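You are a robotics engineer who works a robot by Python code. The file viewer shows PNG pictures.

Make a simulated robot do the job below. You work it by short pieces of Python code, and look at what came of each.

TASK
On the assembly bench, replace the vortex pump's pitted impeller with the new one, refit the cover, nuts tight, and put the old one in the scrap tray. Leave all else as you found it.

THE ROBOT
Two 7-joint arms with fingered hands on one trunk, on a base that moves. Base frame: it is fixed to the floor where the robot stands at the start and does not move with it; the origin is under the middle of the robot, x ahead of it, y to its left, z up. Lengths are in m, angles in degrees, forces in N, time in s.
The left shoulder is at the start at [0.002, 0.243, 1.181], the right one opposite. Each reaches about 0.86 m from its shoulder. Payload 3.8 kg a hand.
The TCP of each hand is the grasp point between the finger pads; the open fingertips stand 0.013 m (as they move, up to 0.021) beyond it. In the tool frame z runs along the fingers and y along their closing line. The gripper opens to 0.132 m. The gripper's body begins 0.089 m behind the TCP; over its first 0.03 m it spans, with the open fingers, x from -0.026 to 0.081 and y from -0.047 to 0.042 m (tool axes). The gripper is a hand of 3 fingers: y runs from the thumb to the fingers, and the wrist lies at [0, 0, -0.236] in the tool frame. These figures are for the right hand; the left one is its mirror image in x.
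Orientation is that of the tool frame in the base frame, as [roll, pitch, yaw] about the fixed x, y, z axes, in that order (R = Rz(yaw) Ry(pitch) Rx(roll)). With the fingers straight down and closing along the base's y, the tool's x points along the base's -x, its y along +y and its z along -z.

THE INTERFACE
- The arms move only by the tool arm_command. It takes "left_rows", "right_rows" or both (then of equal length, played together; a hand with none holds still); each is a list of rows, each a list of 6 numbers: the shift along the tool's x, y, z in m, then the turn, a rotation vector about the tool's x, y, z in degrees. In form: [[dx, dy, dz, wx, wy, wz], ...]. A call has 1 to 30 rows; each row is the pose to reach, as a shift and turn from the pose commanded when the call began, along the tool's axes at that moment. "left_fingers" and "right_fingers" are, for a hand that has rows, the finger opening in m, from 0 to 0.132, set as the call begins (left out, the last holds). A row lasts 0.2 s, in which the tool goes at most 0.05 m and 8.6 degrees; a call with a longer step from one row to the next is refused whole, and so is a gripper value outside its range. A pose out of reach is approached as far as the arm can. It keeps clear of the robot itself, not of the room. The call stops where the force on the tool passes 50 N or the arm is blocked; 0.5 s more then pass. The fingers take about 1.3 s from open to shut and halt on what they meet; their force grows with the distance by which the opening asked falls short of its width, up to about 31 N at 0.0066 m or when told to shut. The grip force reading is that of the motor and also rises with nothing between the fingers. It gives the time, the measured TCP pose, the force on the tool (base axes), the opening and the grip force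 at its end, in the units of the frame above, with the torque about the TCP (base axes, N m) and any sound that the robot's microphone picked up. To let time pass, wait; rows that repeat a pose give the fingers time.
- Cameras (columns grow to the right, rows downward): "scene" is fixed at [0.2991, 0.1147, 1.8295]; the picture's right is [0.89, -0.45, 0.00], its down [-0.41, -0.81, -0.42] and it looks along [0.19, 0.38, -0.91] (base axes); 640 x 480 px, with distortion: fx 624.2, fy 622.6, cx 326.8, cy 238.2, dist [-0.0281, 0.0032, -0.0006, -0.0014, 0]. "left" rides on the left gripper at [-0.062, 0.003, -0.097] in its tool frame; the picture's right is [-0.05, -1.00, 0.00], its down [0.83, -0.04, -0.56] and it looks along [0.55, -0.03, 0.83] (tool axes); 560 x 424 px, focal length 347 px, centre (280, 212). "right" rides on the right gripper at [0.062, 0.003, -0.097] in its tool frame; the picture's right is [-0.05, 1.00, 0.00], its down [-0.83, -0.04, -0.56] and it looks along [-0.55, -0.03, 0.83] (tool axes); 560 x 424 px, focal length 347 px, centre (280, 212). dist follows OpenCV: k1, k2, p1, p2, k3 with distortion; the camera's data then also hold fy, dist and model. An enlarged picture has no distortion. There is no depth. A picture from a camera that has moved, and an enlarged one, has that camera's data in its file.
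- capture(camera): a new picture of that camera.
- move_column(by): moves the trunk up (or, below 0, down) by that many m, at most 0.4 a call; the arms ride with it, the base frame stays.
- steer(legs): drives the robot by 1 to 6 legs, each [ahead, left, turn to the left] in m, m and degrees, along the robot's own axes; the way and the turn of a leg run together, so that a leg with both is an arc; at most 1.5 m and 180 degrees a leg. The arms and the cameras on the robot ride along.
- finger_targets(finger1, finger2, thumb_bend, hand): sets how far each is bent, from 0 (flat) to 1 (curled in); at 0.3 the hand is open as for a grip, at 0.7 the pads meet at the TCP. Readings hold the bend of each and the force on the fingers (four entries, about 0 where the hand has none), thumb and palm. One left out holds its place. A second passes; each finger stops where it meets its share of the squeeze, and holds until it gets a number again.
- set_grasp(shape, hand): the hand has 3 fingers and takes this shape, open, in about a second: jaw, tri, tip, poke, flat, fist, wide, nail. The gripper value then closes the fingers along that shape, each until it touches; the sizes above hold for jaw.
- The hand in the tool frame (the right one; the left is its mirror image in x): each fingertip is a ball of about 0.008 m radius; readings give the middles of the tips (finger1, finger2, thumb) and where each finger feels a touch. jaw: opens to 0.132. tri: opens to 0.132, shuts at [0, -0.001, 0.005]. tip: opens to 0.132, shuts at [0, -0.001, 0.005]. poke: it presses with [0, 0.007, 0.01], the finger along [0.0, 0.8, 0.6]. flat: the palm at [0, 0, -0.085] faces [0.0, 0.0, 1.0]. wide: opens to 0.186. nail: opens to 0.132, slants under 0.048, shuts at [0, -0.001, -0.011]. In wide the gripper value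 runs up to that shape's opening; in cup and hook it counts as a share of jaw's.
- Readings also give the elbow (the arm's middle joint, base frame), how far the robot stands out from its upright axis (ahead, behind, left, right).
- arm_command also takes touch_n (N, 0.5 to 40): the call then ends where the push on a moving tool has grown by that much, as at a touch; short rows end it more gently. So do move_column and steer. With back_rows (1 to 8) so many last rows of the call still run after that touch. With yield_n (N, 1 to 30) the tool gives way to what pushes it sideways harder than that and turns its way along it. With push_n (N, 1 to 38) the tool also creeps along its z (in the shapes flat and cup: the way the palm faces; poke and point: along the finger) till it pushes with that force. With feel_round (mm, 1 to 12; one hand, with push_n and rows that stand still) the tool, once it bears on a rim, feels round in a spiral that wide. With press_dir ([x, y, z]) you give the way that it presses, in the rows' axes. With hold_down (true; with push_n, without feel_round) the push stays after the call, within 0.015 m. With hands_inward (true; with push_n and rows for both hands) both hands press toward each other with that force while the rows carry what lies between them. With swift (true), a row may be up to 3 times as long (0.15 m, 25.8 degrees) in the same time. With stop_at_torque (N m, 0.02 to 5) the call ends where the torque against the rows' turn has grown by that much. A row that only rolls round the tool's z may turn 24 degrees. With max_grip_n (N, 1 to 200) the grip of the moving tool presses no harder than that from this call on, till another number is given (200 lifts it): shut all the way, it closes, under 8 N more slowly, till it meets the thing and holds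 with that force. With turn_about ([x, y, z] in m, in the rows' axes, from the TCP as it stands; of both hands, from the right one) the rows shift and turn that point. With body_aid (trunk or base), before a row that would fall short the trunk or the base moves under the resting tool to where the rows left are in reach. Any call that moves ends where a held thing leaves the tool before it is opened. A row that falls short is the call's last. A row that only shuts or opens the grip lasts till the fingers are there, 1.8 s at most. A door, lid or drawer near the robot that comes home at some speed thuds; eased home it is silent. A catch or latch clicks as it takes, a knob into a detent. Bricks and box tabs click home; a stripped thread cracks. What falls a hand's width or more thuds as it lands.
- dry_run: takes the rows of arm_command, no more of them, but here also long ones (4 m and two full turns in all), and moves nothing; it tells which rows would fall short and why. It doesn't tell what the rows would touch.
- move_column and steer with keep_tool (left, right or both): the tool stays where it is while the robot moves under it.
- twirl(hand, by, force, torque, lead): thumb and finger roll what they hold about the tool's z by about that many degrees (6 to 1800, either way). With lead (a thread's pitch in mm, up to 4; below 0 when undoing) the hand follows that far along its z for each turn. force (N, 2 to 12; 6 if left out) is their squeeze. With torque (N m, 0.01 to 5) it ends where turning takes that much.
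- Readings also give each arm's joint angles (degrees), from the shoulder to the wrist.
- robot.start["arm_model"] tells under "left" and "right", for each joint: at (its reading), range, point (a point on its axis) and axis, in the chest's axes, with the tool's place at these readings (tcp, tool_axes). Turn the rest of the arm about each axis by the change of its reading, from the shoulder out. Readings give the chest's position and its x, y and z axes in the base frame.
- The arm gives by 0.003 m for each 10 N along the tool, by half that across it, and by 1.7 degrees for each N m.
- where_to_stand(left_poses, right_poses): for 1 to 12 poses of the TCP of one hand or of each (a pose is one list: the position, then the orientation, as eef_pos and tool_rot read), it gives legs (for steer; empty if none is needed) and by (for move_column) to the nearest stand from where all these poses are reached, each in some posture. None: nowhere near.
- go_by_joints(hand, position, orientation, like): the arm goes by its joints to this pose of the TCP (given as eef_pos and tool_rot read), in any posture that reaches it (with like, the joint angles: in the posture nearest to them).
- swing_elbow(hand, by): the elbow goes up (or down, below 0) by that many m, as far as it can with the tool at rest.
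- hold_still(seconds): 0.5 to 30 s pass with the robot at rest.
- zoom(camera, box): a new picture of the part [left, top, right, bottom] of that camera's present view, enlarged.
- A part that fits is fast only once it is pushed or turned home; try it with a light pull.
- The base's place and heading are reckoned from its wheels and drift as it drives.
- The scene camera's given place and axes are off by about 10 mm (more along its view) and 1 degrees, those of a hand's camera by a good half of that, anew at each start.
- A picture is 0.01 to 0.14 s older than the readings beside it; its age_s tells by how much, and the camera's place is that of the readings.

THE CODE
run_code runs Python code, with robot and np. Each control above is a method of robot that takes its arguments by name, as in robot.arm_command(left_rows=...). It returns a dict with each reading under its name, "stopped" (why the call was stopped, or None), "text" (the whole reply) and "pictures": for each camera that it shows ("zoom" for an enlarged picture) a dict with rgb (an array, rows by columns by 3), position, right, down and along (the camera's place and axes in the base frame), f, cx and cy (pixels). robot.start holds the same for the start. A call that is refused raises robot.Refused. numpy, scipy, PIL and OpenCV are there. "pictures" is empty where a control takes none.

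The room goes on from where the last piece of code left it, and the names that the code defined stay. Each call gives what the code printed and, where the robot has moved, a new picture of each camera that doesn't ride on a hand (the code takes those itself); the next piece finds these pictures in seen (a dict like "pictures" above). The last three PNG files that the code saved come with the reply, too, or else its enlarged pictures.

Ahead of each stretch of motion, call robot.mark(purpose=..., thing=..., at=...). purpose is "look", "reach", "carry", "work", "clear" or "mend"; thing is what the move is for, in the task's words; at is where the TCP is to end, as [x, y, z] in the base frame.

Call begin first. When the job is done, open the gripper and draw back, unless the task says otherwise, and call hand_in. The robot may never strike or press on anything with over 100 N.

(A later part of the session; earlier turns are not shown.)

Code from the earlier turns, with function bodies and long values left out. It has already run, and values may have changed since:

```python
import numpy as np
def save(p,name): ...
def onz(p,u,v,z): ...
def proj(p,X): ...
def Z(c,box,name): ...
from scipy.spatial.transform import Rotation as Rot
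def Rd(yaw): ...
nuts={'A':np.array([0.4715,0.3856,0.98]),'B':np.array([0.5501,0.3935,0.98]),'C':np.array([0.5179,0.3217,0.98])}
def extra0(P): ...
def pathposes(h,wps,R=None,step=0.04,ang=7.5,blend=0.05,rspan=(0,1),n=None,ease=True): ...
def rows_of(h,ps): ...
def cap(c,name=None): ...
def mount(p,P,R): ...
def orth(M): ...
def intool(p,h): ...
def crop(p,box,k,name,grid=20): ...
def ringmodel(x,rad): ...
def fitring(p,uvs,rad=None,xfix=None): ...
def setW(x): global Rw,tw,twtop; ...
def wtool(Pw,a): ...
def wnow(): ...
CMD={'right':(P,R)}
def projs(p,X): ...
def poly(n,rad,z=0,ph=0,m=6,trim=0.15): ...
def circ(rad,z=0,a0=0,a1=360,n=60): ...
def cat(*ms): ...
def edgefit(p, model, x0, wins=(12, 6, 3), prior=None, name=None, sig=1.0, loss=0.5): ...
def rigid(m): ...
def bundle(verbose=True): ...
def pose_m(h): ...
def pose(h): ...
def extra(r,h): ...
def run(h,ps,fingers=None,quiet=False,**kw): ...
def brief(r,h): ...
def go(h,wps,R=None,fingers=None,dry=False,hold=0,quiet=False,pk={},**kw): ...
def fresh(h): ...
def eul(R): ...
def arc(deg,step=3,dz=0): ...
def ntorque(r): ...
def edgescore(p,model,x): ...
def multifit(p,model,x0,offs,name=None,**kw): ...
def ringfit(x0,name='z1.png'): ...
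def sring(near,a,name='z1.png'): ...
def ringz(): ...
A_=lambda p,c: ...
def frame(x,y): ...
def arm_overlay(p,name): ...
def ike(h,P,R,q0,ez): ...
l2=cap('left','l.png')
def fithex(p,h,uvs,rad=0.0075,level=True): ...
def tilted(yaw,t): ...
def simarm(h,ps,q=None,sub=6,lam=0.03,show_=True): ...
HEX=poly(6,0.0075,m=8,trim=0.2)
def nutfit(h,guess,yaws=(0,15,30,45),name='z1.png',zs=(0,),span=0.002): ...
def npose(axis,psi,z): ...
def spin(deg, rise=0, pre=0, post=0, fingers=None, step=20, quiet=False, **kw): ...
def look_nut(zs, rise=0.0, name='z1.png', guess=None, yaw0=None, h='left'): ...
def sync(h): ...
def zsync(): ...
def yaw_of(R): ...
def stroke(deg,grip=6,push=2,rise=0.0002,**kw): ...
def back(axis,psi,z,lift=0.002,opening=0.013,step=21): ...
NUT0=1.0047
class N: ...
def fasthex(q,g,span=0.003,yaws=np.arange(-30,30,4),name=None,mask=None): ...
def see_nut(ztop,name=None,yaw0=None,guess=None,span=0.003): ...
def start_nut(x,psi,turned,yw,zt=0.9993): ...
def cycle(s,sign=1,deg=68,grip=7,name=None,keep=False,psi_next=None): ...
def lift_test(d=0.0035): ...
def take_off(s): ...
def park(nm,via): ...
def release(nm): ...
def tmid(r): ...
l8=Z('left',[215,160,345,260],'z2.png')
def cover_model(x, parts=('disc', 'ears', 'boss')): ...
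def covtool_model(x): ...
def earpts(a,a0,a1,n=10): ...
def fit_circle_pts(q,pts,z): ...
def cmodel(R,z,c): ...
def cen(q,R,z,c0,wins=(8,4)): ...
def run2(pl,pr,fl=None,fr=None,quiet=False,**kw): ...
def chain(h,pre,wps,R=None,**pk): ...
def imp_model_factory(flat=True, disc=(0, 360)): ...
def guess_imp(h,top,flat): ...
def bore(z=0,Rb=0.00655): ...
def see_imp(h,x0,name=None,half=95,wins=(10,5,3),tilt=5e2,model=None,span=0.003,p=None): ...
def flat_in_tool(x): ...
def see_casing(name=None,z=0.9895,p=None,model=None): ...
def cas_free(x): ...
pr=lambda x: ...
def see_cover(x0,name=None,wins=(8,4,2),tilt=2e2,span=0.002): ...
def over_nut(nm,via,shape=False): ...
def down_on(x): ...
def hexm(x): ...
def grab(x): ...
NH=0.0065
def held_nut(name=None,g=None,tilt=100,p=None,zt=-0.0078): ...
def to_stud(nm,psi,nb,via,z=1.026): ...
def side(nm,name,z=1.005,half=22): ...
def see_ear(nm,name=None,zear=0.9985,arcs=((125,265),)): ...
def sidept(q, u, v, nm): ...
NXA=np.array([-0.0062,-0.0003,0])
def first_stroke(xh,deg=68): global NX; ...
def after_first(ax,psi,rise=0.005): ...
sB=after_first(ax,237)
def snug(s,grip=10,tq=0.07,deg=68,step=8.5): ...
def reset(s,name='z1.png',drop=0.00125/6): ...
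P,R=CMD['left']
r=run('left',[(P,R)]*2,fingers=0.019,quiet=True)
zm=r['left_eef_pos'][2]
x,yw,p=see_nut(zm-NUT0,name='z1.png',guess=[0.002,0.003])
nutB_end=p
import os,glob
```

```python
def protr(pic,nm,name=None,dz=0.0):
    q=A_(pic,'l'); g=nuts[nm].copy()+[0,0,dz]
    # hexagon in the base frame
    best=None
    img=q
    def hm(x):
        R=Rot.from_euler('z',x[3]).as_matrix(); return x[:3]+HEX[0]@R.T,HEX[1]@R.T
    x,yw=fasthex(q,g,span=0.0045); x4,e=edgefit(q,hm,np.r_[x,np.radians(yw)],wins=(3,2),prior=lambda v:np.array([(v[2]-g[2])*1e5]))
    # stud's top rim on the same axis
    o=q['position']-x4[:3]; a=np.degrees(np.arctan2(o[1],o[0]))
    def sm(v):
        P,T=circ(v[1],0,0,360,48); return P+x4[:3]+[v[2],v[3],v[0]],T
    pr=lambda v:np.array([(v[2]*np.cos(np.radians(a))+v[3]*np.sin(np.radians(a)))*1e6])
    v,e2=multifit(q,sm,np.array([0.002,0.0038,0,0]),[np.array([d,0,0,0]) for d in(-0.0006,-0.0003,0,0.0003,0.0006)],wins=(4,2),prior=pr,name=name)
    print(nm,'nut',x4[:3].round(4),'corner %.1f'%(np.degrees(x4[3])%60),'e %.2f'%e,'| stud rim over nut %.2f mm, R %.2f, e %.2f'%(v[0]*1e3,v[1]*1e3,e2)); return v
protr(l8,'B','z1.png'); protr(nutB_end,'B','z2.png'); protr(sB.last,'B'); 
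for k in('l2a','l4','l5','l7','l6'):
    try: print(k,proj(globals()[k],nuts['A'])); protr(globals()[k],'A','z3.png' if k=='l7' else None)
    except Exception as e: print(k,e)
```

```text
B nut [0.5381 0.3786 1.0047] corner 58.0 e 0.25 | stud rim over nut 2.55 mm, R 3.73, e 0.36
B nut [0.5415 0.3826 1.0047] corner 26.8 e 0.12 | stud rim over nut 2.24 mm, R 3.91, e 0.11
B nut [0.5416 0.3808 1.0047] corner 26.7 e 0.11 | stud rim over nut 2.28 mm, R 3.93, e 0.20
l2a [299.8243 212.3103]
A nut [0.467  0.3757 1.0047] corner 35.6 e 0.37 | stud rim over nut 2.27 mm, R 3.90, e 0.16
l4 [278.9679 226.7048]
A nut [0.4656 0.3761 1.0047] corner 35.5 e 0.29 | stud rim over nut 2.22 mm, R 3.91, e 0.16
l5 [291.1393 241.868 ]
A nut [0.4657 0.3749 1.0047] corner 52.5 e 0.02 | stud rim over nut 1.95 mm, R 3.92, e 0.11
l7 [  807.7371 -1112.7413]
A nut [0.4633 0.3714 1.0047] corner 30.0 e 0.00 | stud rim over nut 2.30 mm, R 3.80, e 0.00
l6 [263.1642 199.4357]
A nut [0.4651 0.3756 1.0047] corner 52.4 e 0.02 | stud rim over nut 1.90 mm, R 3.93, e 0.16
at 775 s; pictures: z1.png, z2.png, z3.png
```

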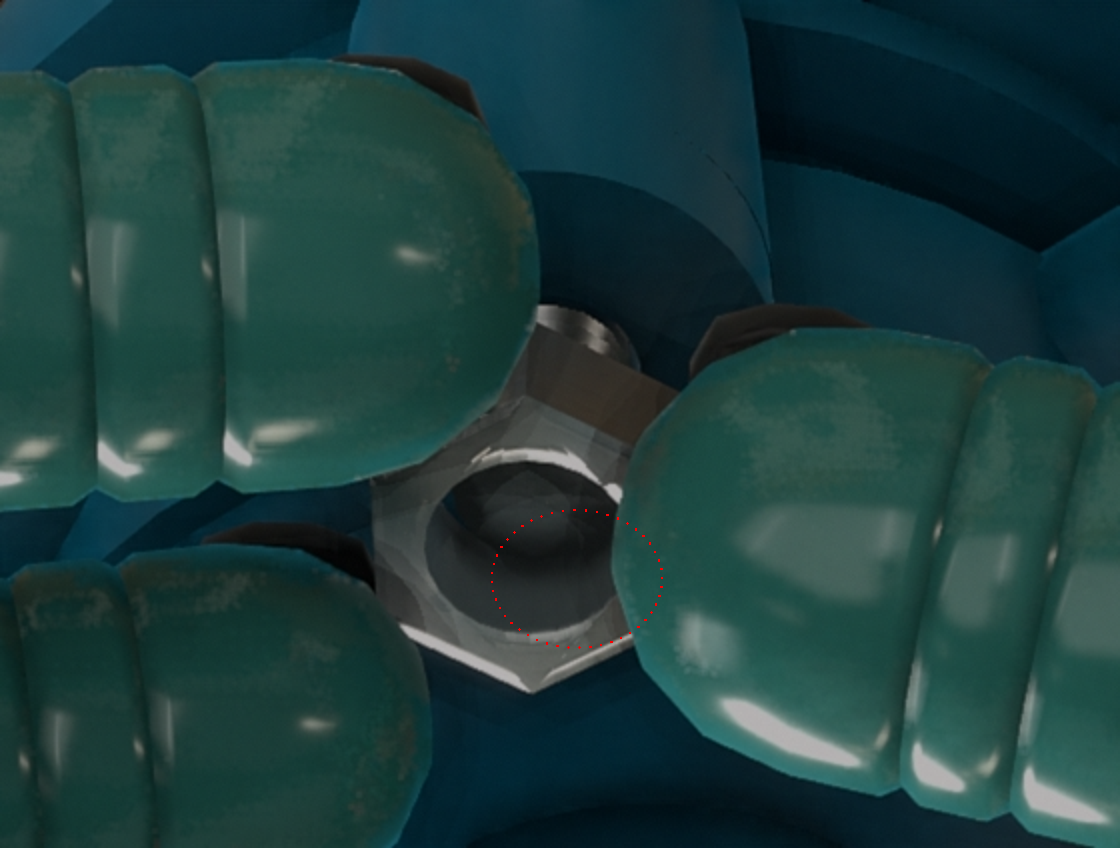

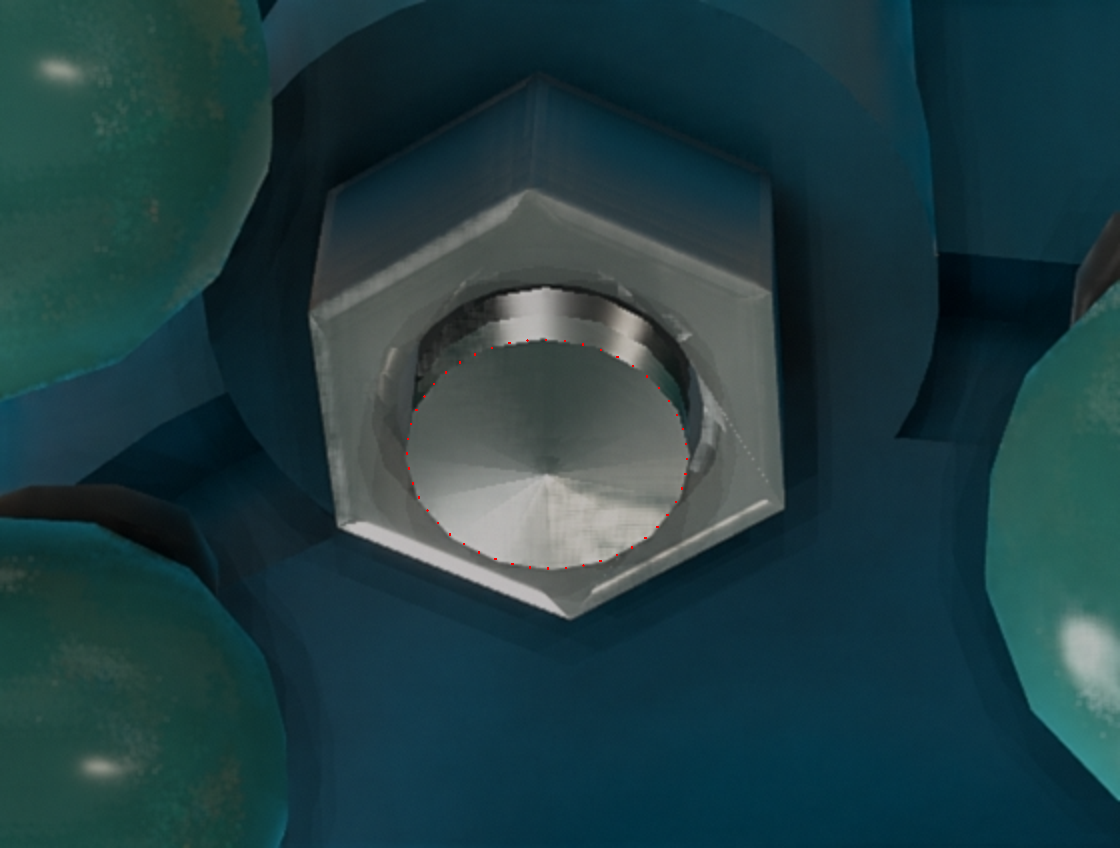

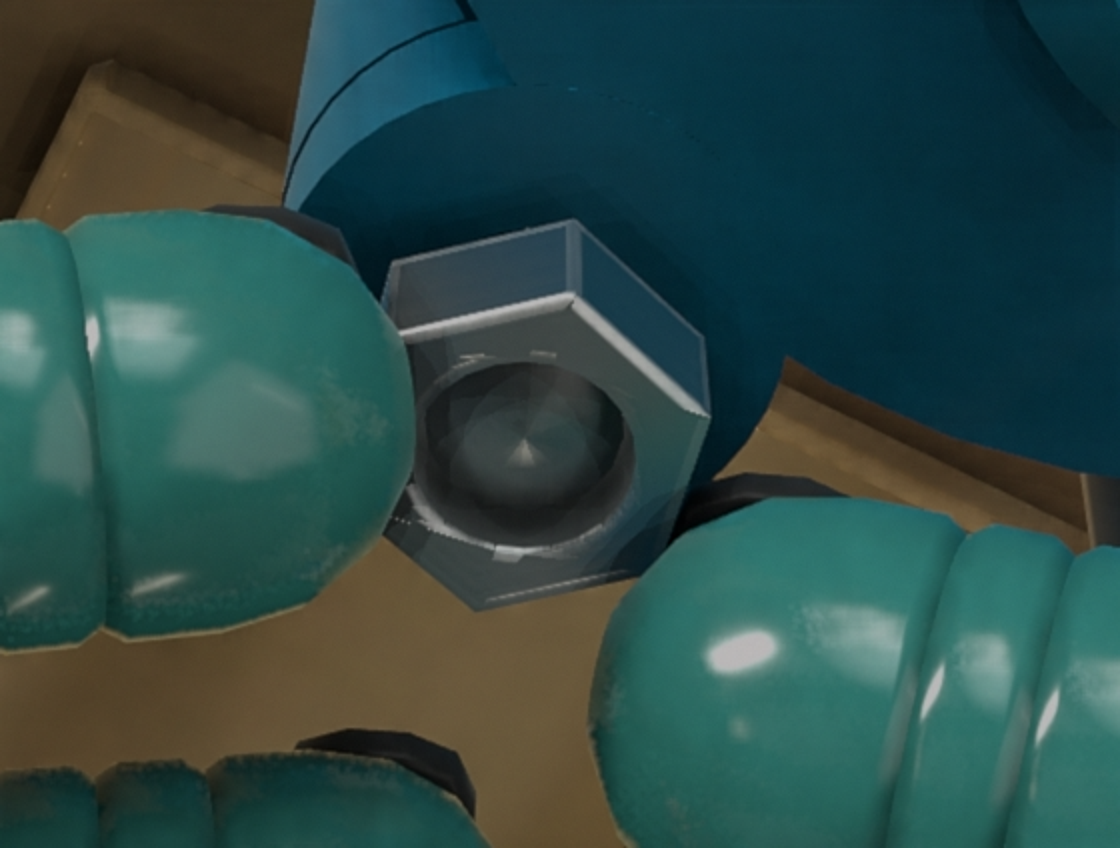

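```python
FI=0; NX=NXA.copy(); sync('left'); P,R=CMD['left']
ps=over_nut('C',[P+[0,0,0.055],[0.615,0.255,1.02]])
print([p_.round(3) for p_,_ in ps[:7]])
r=run('left',ps,fingers=0.021); print(r['left_elbow'])
pm,Rm_=pose_m('left'); x,yw,p=see_nut(pm[2]-0.8155,name='z1.png',span=0.004); print(x,yw)
```

```text
12 every row is in reach
[array([0.544, 0.38 , 1.015]), array([0.551, 0.368, 1.043]), array([0.569, 0.337, 1.042]), array([0.586, 0.307, 1.034]), array([0.601, 0.278, 1.022]), array([0.613, 0.253, 0.999]), array([0.619, 0.235, 0.969])]
stopped: None | t 778.2
 pos [0.6272, 0.2129, 0.8339] rot [-179.9, 0.3, -159.8] F [-0.2, -0.8, -0.2] T [0.0, -0.02, 0.01] w 0.0211 gf 0.1 ff [0.0, 0.0, 0.1, 0.1, 0.1, 0.0] q [88.5, 28.8, -88.3, 86.7, -94.5, 72.8, -16.7]
[0.4282, 0.4233, 1.1592]
[-0.0026 -0.0022  0.0182] 12.98034138869491
at 778 s; pictures: scene, z1.png
```

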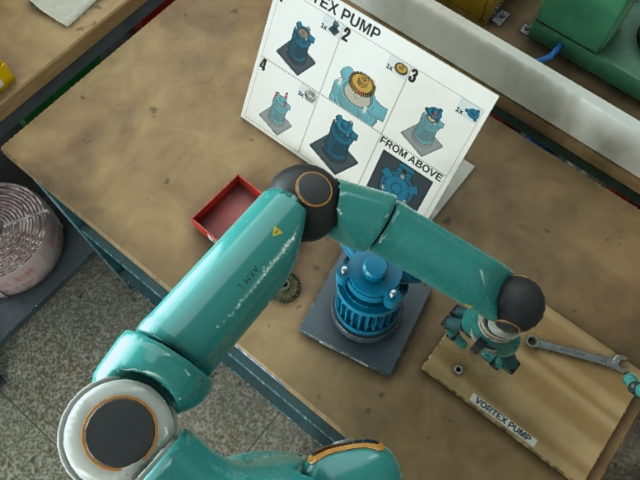

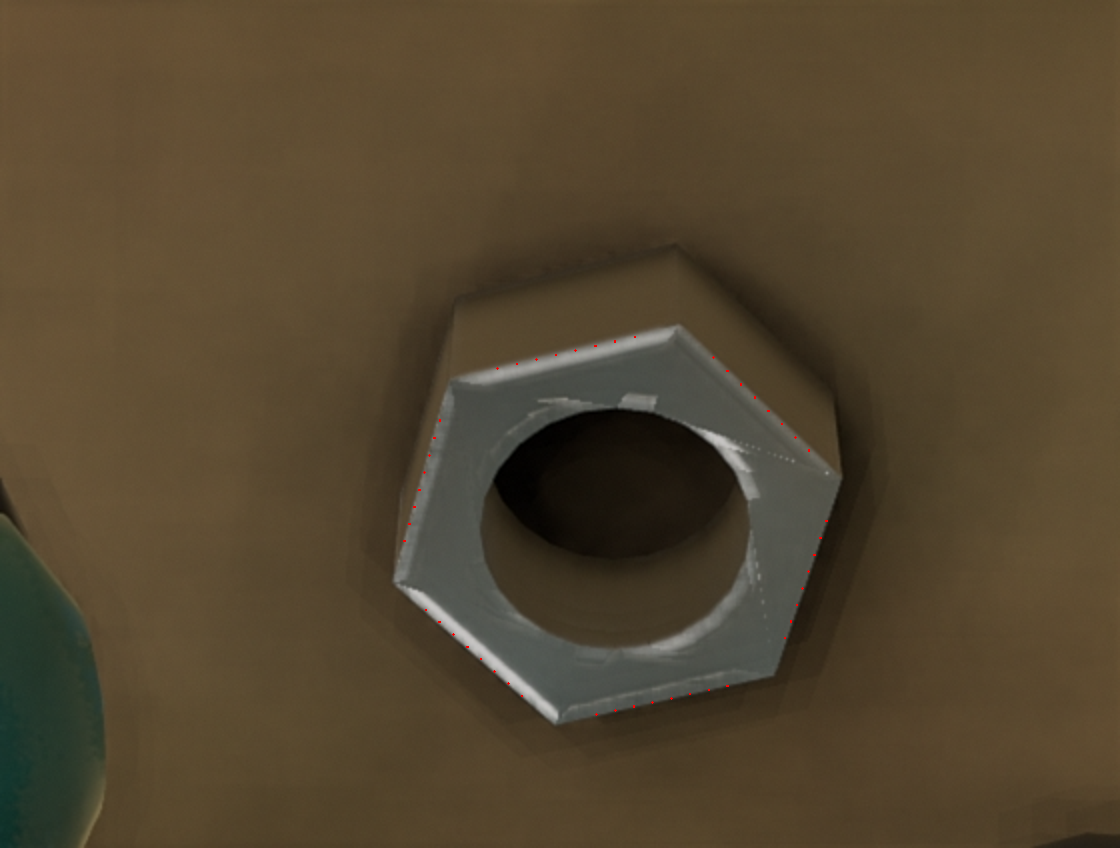

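```python
x,yw=down_on(x-[0.0005,0,0]); x,yw,p=see_nut(-0.0078); print(x,yw); Z('left',[195,105,365,235],'z2.png')
```

```text
stopped: stopped in row 8 (left hand): the force on the tool changed by as much as was asked; the commanded pose now lies on the row's line, as far along as the tool got | t 780.5
 pos [0.6246, 0.2097, 0.8092] rot [-179.9, 0.3, -159.8] F [0.3, 0.0, 0.8] T [0.0, -0.01, 0.0] w 0.0203 gf 0.0 ff [0.1, 0.4, 0.1, 0.0, 0.1, 0.0] q [86.4, 27.1, -89.5, 84.9, -96.4, 71.0, -16.7]
[[-0.0119, 0.0183, -0.0107], [0.0116, 0.018, -0.0108], [-0.0001, -0.0187, -0.0115]] [None, [0.0118, 0.0185, -0.0026], None]
[-0.0041 -0.0006 -0.0058] 11.496355915978185
[-0.0052 -0.0003 -0.0078] 12.546553060962076
at 780 s; pictures: scene, z1.png, z2.png
```

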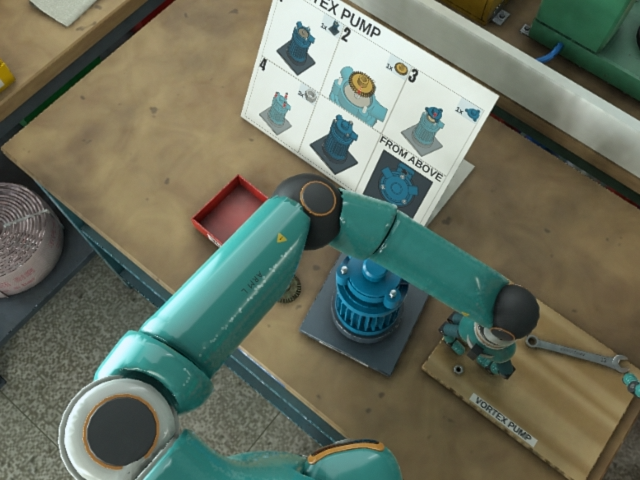

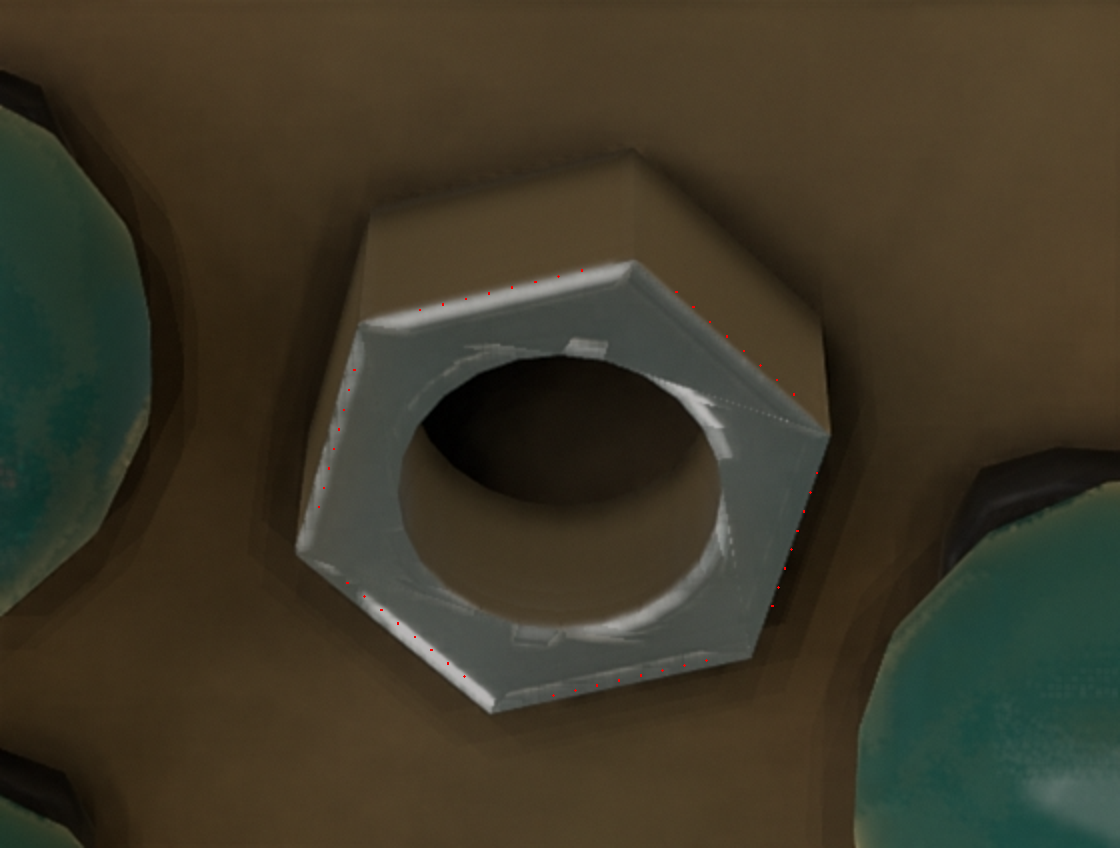

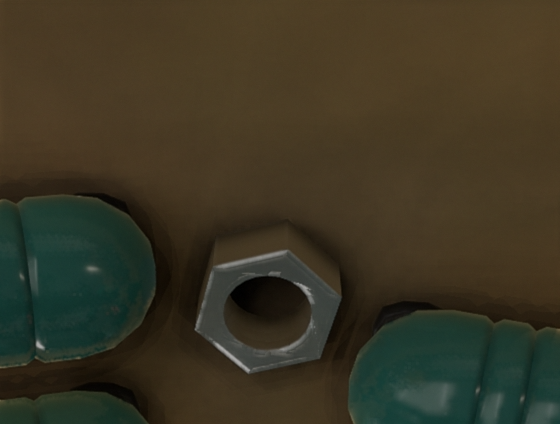

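```python
TGT=[0.5113,0.3135,1.005]
def grab(x):
    P,R=CMD['left']; e=x-NX; e[2]=0; P2=P+R@e+[0,0,0.0003]
    r=run('left',[(P2,R)]*5,fingers=0.0,max_grip_n=6); print(r['left_fingertips'],r.get('left_touch'))
    robot.mark(purpose='carry',thing='nut',at=TGT)
    r=run('left',[(P2+[0,0,z],R) for z in(0.004,0.012,0.02)]); print(r['left_fingertips'],r.get('left_touch'))
def held_nut(name=None,g=None,tilt=20,p=None,zt=-0.0072,bottom=True):
    g=np.r_[NX[:2],zt] if g is None else g
    if p is None:
        u,v=proj(intool(l2,'left'),np.r_[NX[:2],-0.0075]); p=robot.zoom(camera='left',box=[u-47,v-35.5,u+47,v+35.5])['pictures']['zoom']
    m=rigid(cat(circ(0.00425,0,-200,40,32),*([circ(0.00425,NH,-50,30,14)] if bottom else [])))
    offs=[np.r_[a,b,0,0,0,0] for a in(-0.002,-0.001,0,0.001,0.002) for b in(-0.002,-0.001,0,0.001,0.002)]
    x,e=multifit(intool(p,'left'),m,np.r_[g,0,0,0],offs,wins=(14,6),prior=lambda x:np.array([(x[2]-zt)*1e4,x[3]*tilt,x[4]*tilt,x[5]*1e3]),name=name)
    Rl=Rot.from_rotvec(x[3:]).as_matrix(); b=x[:3]+Rl@[0,0,NH]; print('held top',x[:3].round(4),'bottom',b.round(4),'tilt',np.degrees(x[3:5]).round(1),'e %.2f'%e); return x,b
grab(np.array([-0.0052,-0.0003,0])); xh,nb=held_nut('z1.png')
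```

```text
stopped: None | t 781.9
 pos [0.6248, 0.2098, 0.8097] rot [-179.9, 0.3, -159.8] F [-0.4, 0.3, 0.0] T [0.01, -0.03, -0.04] w 0.0055 gf 6.0 ff [3.9, 0.0, 0.0, 0.0, 3.9, 0.0] q [86.5, 27.2, -89.5, 84.9, -96.4, 71.0, -16.7]
  > left_mean force [0.06, 0.03, 0.67]
[[-0.0123, 0.0114, -0.0112], [0.0112, 0.0063, -0.0127], [0.0005, -0.0128, -0.012]] [[-0.0078, 0.006, -0.0044], None, [-0.005, -0.0072, -0.0052]]
stopped: None | t 782.9
 pos [0.6252, 0.2086, 0.8297] rot [-179.9, 0.3, -159.8] F [0.3, -0.3, 0.4] T [0.03, -0.04, -0.03] w 0.0047 gf 6.5 ff [4.1, 0.0, 0.0, 0.0, 3.9, 0.0] q [88.2, 28.2, -88.3, 86.6, -95.0, 72.7, -16.1]
[[-0.0117, 0.0112, -0.0093], [0.0119, 0.0049, -0.0124], [0.0005, -0.0128, -0.012]] [[-0.0081, 0.0066, -0.0046], None, [-0.0051, -0.0067, -0.0047]]
held top [-0.005  -0.0001 -0.0072] bottom [-0.0049 -0.0002 -0.0007] tilt [1.  1.3] e 0.14
at 783 s; pictures: scene, z1.png
```

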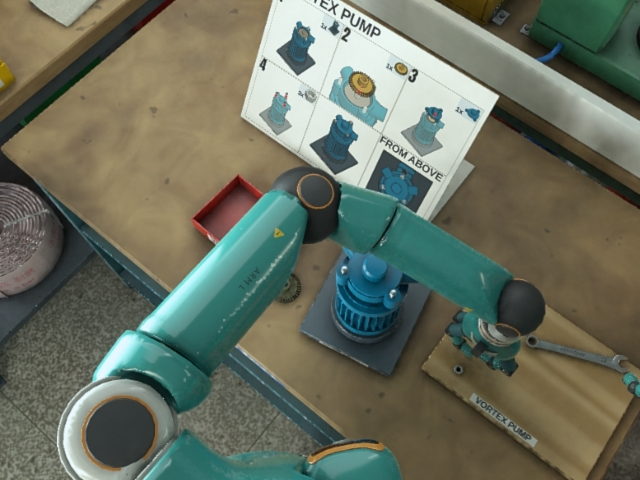

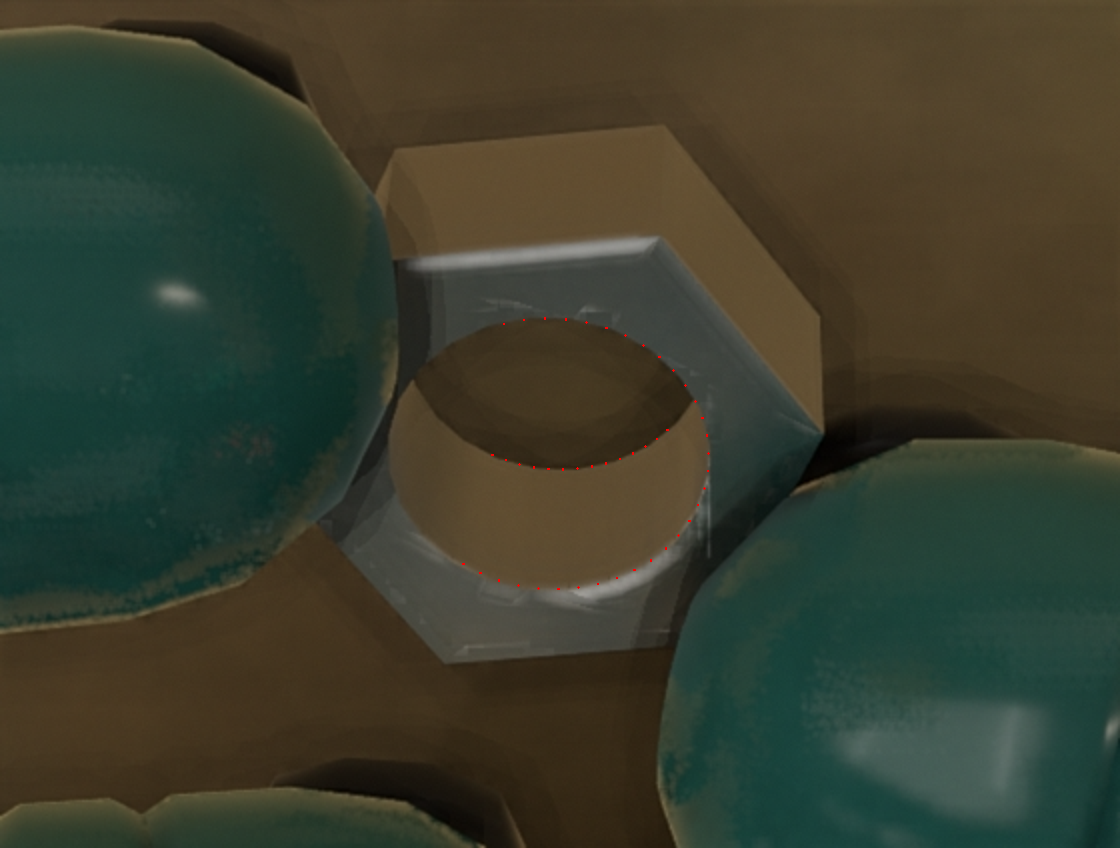

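```python
def to_stud(nm,psi,nb,via,z=1.016,rspan=(0.1,0.85),ang=8.0):
    Rn=Rd(psi); T=np.r_[nuts[nm][:2],z]+[-0.0006,-0.0008,0]-Rn@np.r_[nb[:2],0]
    ps=pathposes('left',via+[T+[0,0,0.04],T],Rn,step=0.035,blend=0.04,rspan=rspan,ang=ang)
    print(len(ps),robot.dry_run(left_rows=rows_of('left',ps))['text'].split('\n')[0])
    for p_,R_ in ps[::2]: print(p_.round(3),round(yaw_of(R_)%360))
    return ps
P,R=CMD['left']
ps=to_stud('C',322,nb,[P+[-0.005,0.003,0.16],[0.565,0.265,1.052]],rspan=(0.12,0.9),ang=7.6); o=simarm('left',ps,show_=False); print(o[-1].round())
```

```text
23 every row is in reach
[0.621 0.207 0.837] 200
[0.62  0.208 0.869] 200
[0.619 0.208 0.902] 214
[0.618 0.209 0.935] 228
[0.616 0.211 0.967] 243
[0.607 0.22  0.997] 258
[0.591 0.237 1.02 ] 272
[0.573 0.256 1.039] 287
[0.552 0.276 1.052] 302
[0.528 0.298 1.053] 316
[0.514 0.309 1.031] 322
[0.514 0.309 1.016] 322
[103.  62. -83. 117. -76.  82. 104.]
at 783 s; pictures: scene
```

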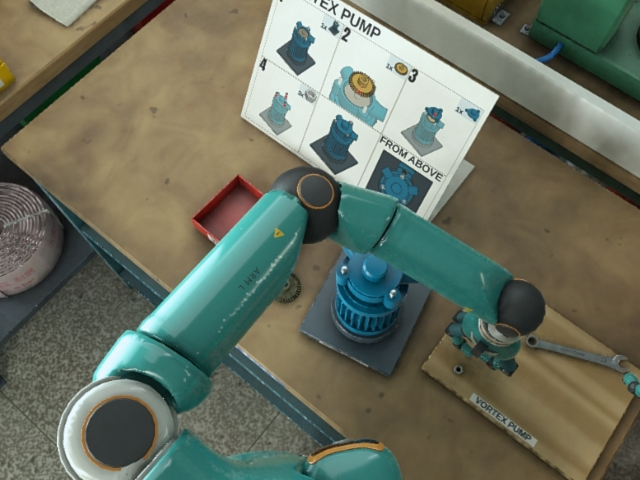

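```python
r=run('left',ps); print(r.get('left_touch'),r['left_elbow'])
xh,nb=held_nut(None,g=xh[:3])
lz=Z('left',[205,100,345,206],'z1.png'); ps_=side('C','z2.png',z=1.008,half=22)
```

```text
stopped: None | t 787.8
 pos [0.5173, 0.3123, 1.0162] rot [-180.0, -0.1, -38.0] F [0.1, 0.0, -0.3] T [-0.02, 0.03, -0.03] w 0.0035 gf 5.5 ff [4.5, 0.0, 0.0, 0.0, 4.6, 0.1] q [101.6, 62.6, -81.5, 117.9, -77.1, 82.2, 104.1]
[[-0.0068, 0.0062, -0.0042], None, [-0.0043, -0.0072, -0.0055]] [0.3143, 0.5263, 1.2859]
held top [-0.0053 -0.0003 -0.0072] bottom [-0.0053 -0.0001 -0.0007] tilt [-2.2  0.1] e 0.16
at 788 s; pictures: scene, z1.png, z2.png
```

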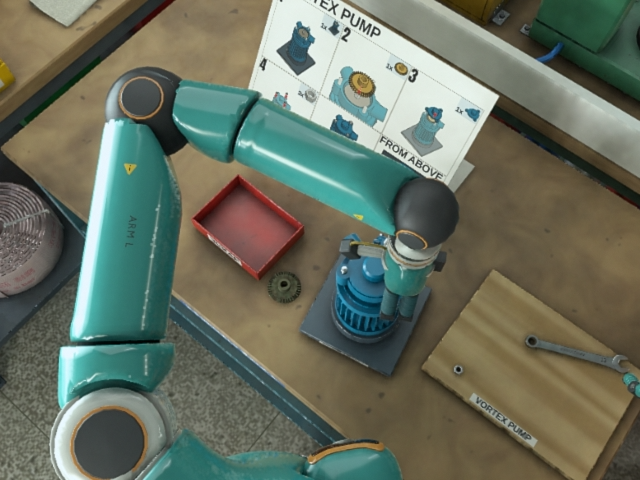

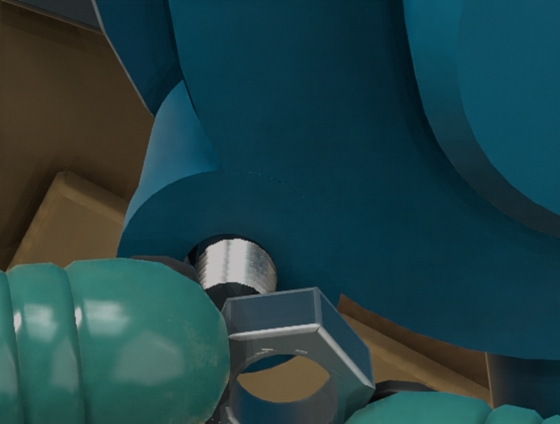

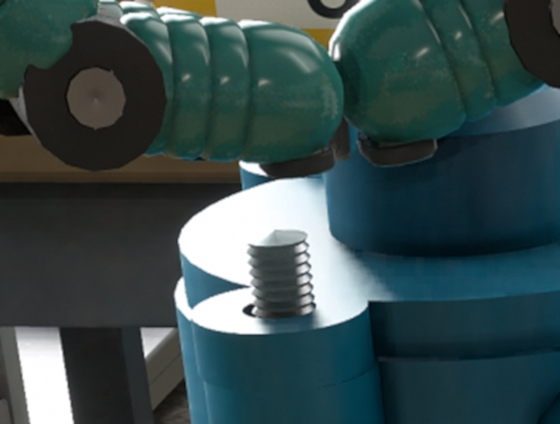

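```python
def see_stud(nm,g2,name=None,span=0.002,arc=(125,235),ztop=1.0069):
    Pm,Rt=fresh('left'); zt=Pm[2]-ztop; g=np.r_[g2,zt]; u,v=proj(intool(l2,'left'),g)
    p=robot.zoom(camera='left',box=[u-47,v-35.5,u+47,v+35.5])['pictures']['zoom']
    m=rigid(cat(circ(0.0039,0,arc[0],arc[1],20),circ(0.0040,0.0086,130,230,16)))
    offs=[np.r_[a,b,0,0,0,0] for a in np.linspace(-span,span,5) for b in np.linspace(-span,span,5)]
    x,e=multifit(intool(p,'left'),m,np.r_[g,0,0,0],offs,wins=(10,5),prior=lambda x:np.r_[(x[2]-g[2])*1e5,x[3:]*1e4],name=name)
    print('stud tool',x[:3].round(4),'e %.2f'%e,'base',(Pm+Rt@x[:3]).round(4)); return x[:3]
q=intool(lz,'left'); Pm,Rt=fresh('left'); g=onz(q,233,283,Pm[2]-1.0069)+[0.0039,0,0]; print(g)
xs=see_stud('C',g[:2],'z1.png',span=0.001); print(xs-nb)
```

```text
[-0.003   0.0046  0.0098]
stud tool [-0.0032  0.0047  0.0097] e 0.40 base [0.5115 0.31   1.0069]
[0.0021 0.0048 0.0105]
at 788 s; pictures: z1.png
```

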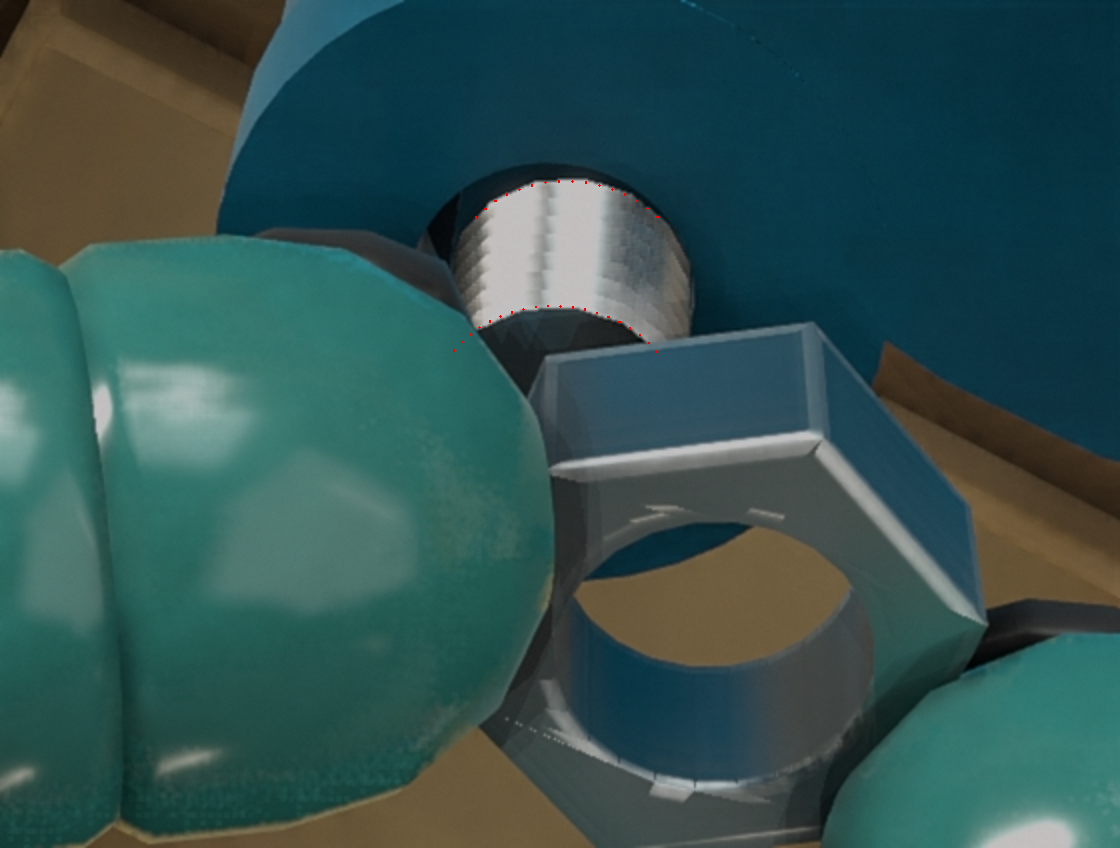

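```python
P,R=CMD['left']; d=R@np.array([0.0014,0.0048,0])
r=go('left',[P+d+[0,0,-0.003],P+d+[0,0,-0.007]],R,pk=dict(step=0.005,blend=0.002)); print(r.get('left_touch'))
xh,nb=held_nut('z3.png',g=xh[:3]); xs=see_stud('C',nb[:2],'z1.png',span=0.002,arc=(-40,40)); print(xs-nb)
ps_=side('C','z2.png',z=1.006,half=18)
```

```text
stopped: None | t 788.9
 pos [0.5142, 0.3072, 1.0086] rot [-180.0, -0.1, -38.0] F [-0.1, -0.8, 0.0] T [0.02, 0.01, 0.0] w 0.0035 gf 6.7 ff [4.6, 0.1, 0.0, 0.0, 4.7, 0.0] q [101.1, 62.1, -81.8, 118.8, -77.9, 81.5, 105.4]
[[-0.0071, 0.0059, -0.0038], None, [-0.0037, -0.007, -0.0056]]
held top [-0.0053 -0.0003 -0.0072] bottom [-0.0053 -0.0001 -0.0007] tilt [-2.  -0.1] e 0.12
stud tool [-0.0042 -0.0004  0.0027] e 0.42 base [0.5108 0.3105 1.0069]
[ 0.0011 -0.0004  0.0034]
at 789 s; pictures: scene, z3.png, z1.png, z2.png
```

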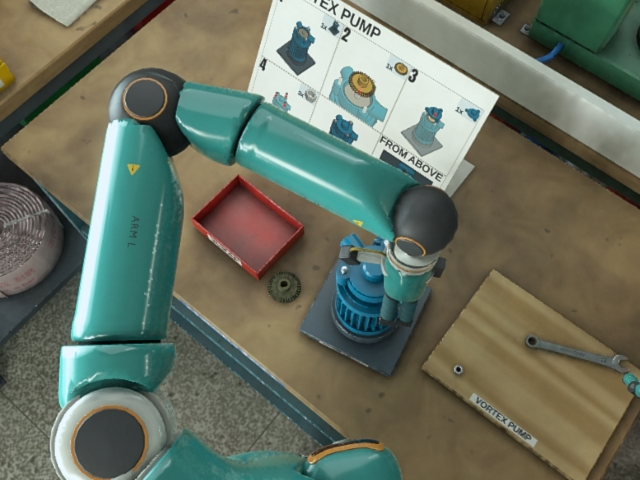

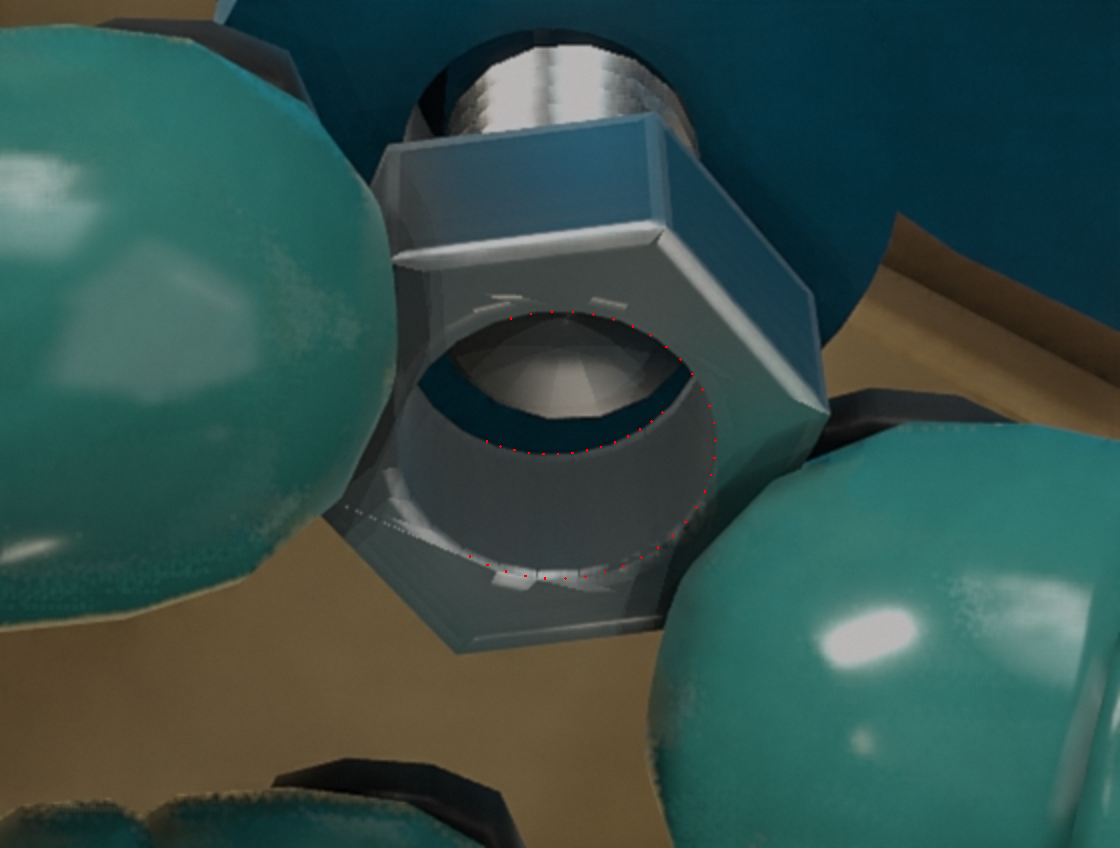

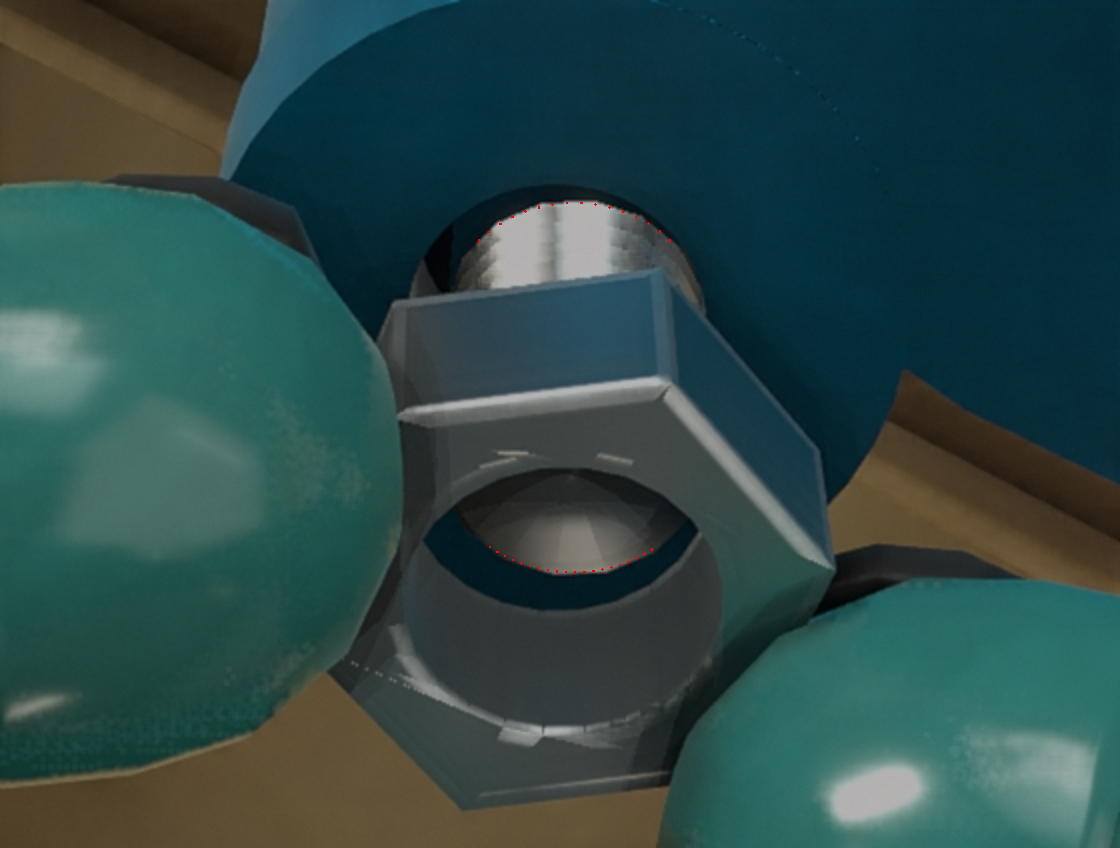

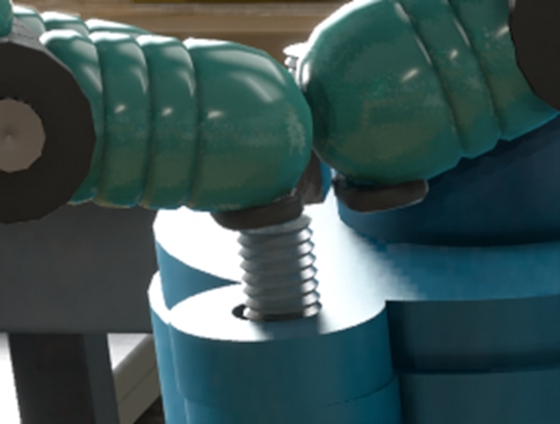

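```python
P,R=CMD['left']; d=R@np.array([0.0003,-0.0004,0])
robot.mark(purpose='work',thing='nut',at=list(map(float,P+d+[0,0,-0.006])))
r=run('left',[(P+d+[0,0,-z],R) for z in(0.0005,0.002,0.0035,0.005,0.0065,0.008)],touch_n=2.6); print(r.get('left_touch'))
xh,nb=held_nut('z1.png',g=xh[:3],bottom=False,tilt=1e3)
ps_=side('C','z2.png',z=1.005,half=18)
```

```text
stopped: stopped in row 6 (left hand): the force on the tool changed by as much as was asked; the commanded pose now lies on the row's line, as far along as the tool got | t 790.6
 pos [0.5159, 0.3083, 1.003] rot [-180.0, -0.1, -38.0] F [-0.5, 0.0, 1.6] T [0.05, -0.01, 0.01] w 0.0033 gf 5.7 ff [5.0, 0.1, 0.0, 0.1, 5.4, 0.1] q [100.6, 61.9, -82.1, 118.8, -78.6, 81.1, 105.5]
[[-0.0071, 0.0064, -0.0042], None, [-0.004, -0.0072, -0.0044]]
held top [-0.0054 -0.0001 -0.0072] bottom [-0.0054 -0.0001 -0.0007] tilt [-0. -0.] e 0.11
at 791 s; pictures: scene, z1.png, z2.png
```

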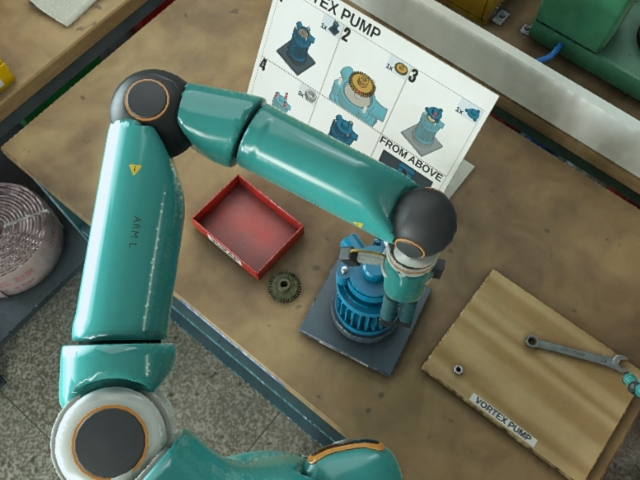

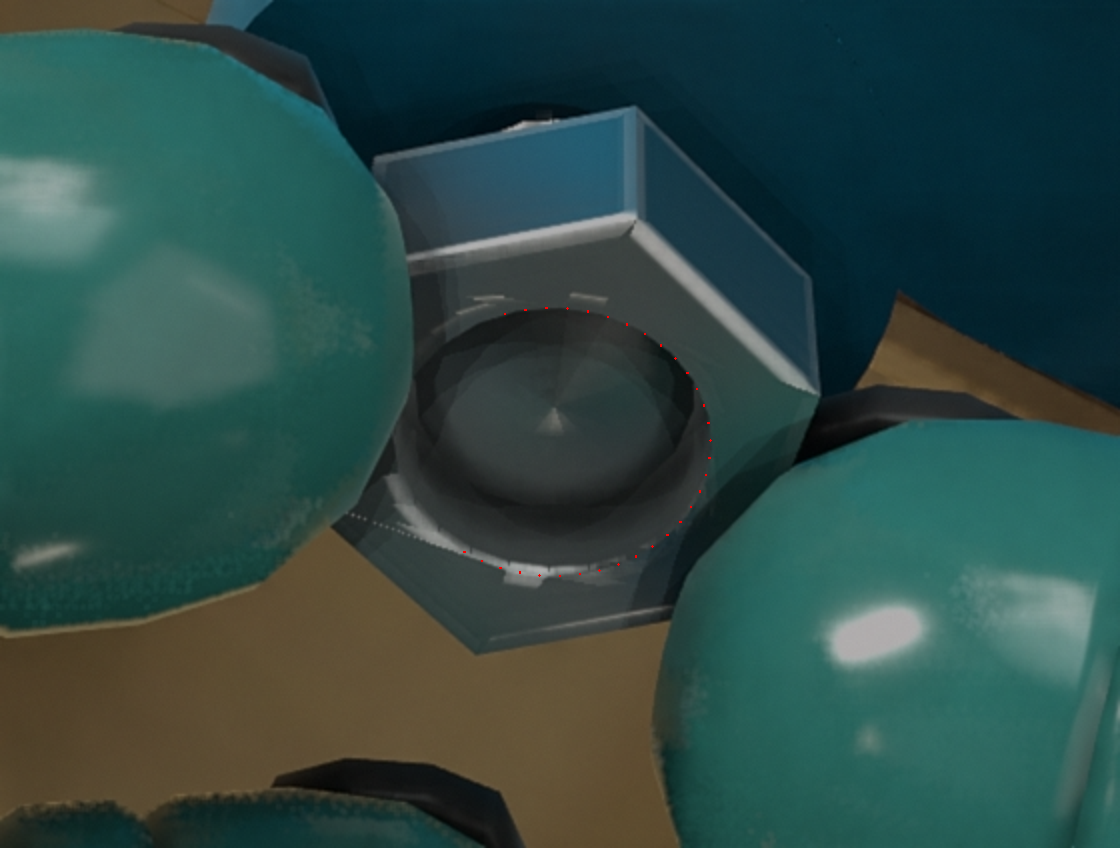

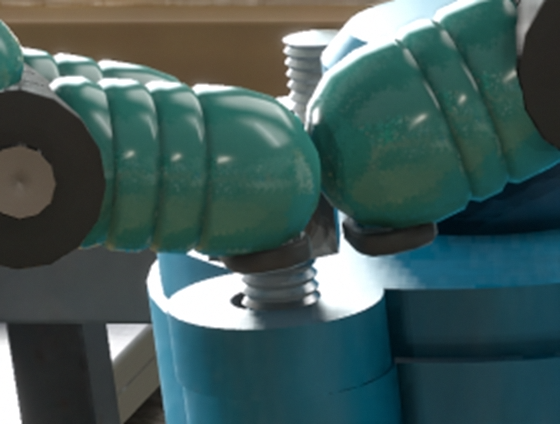

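```python
ax=first_stroke(xh); sC=after_first(ax,322); sC.ff=0.0003; C0=sC.last
for i in range(4):
    if not cycle(sC,sign=-1,name='z1.png'): break
save(C0,'z3.png'); ps_=side('C','z2.png',z=1.005,half=18)
```

```text
stopped: None | t 792.0
 pos [0.5096, 0.3065, 1.0038] rot [-179.6, 0.0, -106.2] F [-1.4, 1.9, 2.8] T [0.02, -0.01, 0.03] w 0.0037 gf 5.9 ff [6.5, 0.1, 0.0, 0.0, 4.6, 0.1] q [96.2, 61.8, -76.6, 120.4, -80.5, 84.4, 39.0]
[[-0.0117, 0.0112, -0.0093], [0.0119, 0.0049, -0.0124], [-0.0001, -0.013, -0.012]] [[-0.0072, 0.0056, -0.0046], None, [-0.0038, -0.0069, -0.0049]]
dz 0.0008000000000001339
[0.5155, 0.3072, 1.0032] [-0.2, 0.8, -0.9] [-0.0045 -0.0008 -0.0066] 20.93901188836736
t796 z1.0008 F[-0.1, 1.1, 0.4] T0.03 ff6.0/4.4 mid(-6.6,-0.9) zt -5.9/-5.2 | back z1.0032 F0.7 nut(-6.6,0.5) yaw 17 turned -57
t801 z1.0030 F[-3.8, -0.8, 0.4] T0.07 ff6.3/2.7 mid(-6.8,0.2) zt -5.2/-3.9 | back z1.0028 F-0.1 nut(-7.7,-0.3) yaw 10 turned -109
t805 z1.0034 F[-3.7, -0.3, 3.1] T0.01 ff7.1/4.0 mid(-6.9,0.9) zt -4.4/-3.9 | back z1.0029 F0.0 nut(-6.0,-0.6) yaw 17 turned -176
t811 z1.0032 F[-1.7, 0.8, 2.6] T0.02 ff7.2/5.6 mid(-6.3,-0.4) zt -4.2/-3.0 | back z1.0020 F-0.3 nut(-7.4,-0.6) yaw 19 turned -238
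at 813 s; pictures: scene, z1.png, z3.png, z2.png
```

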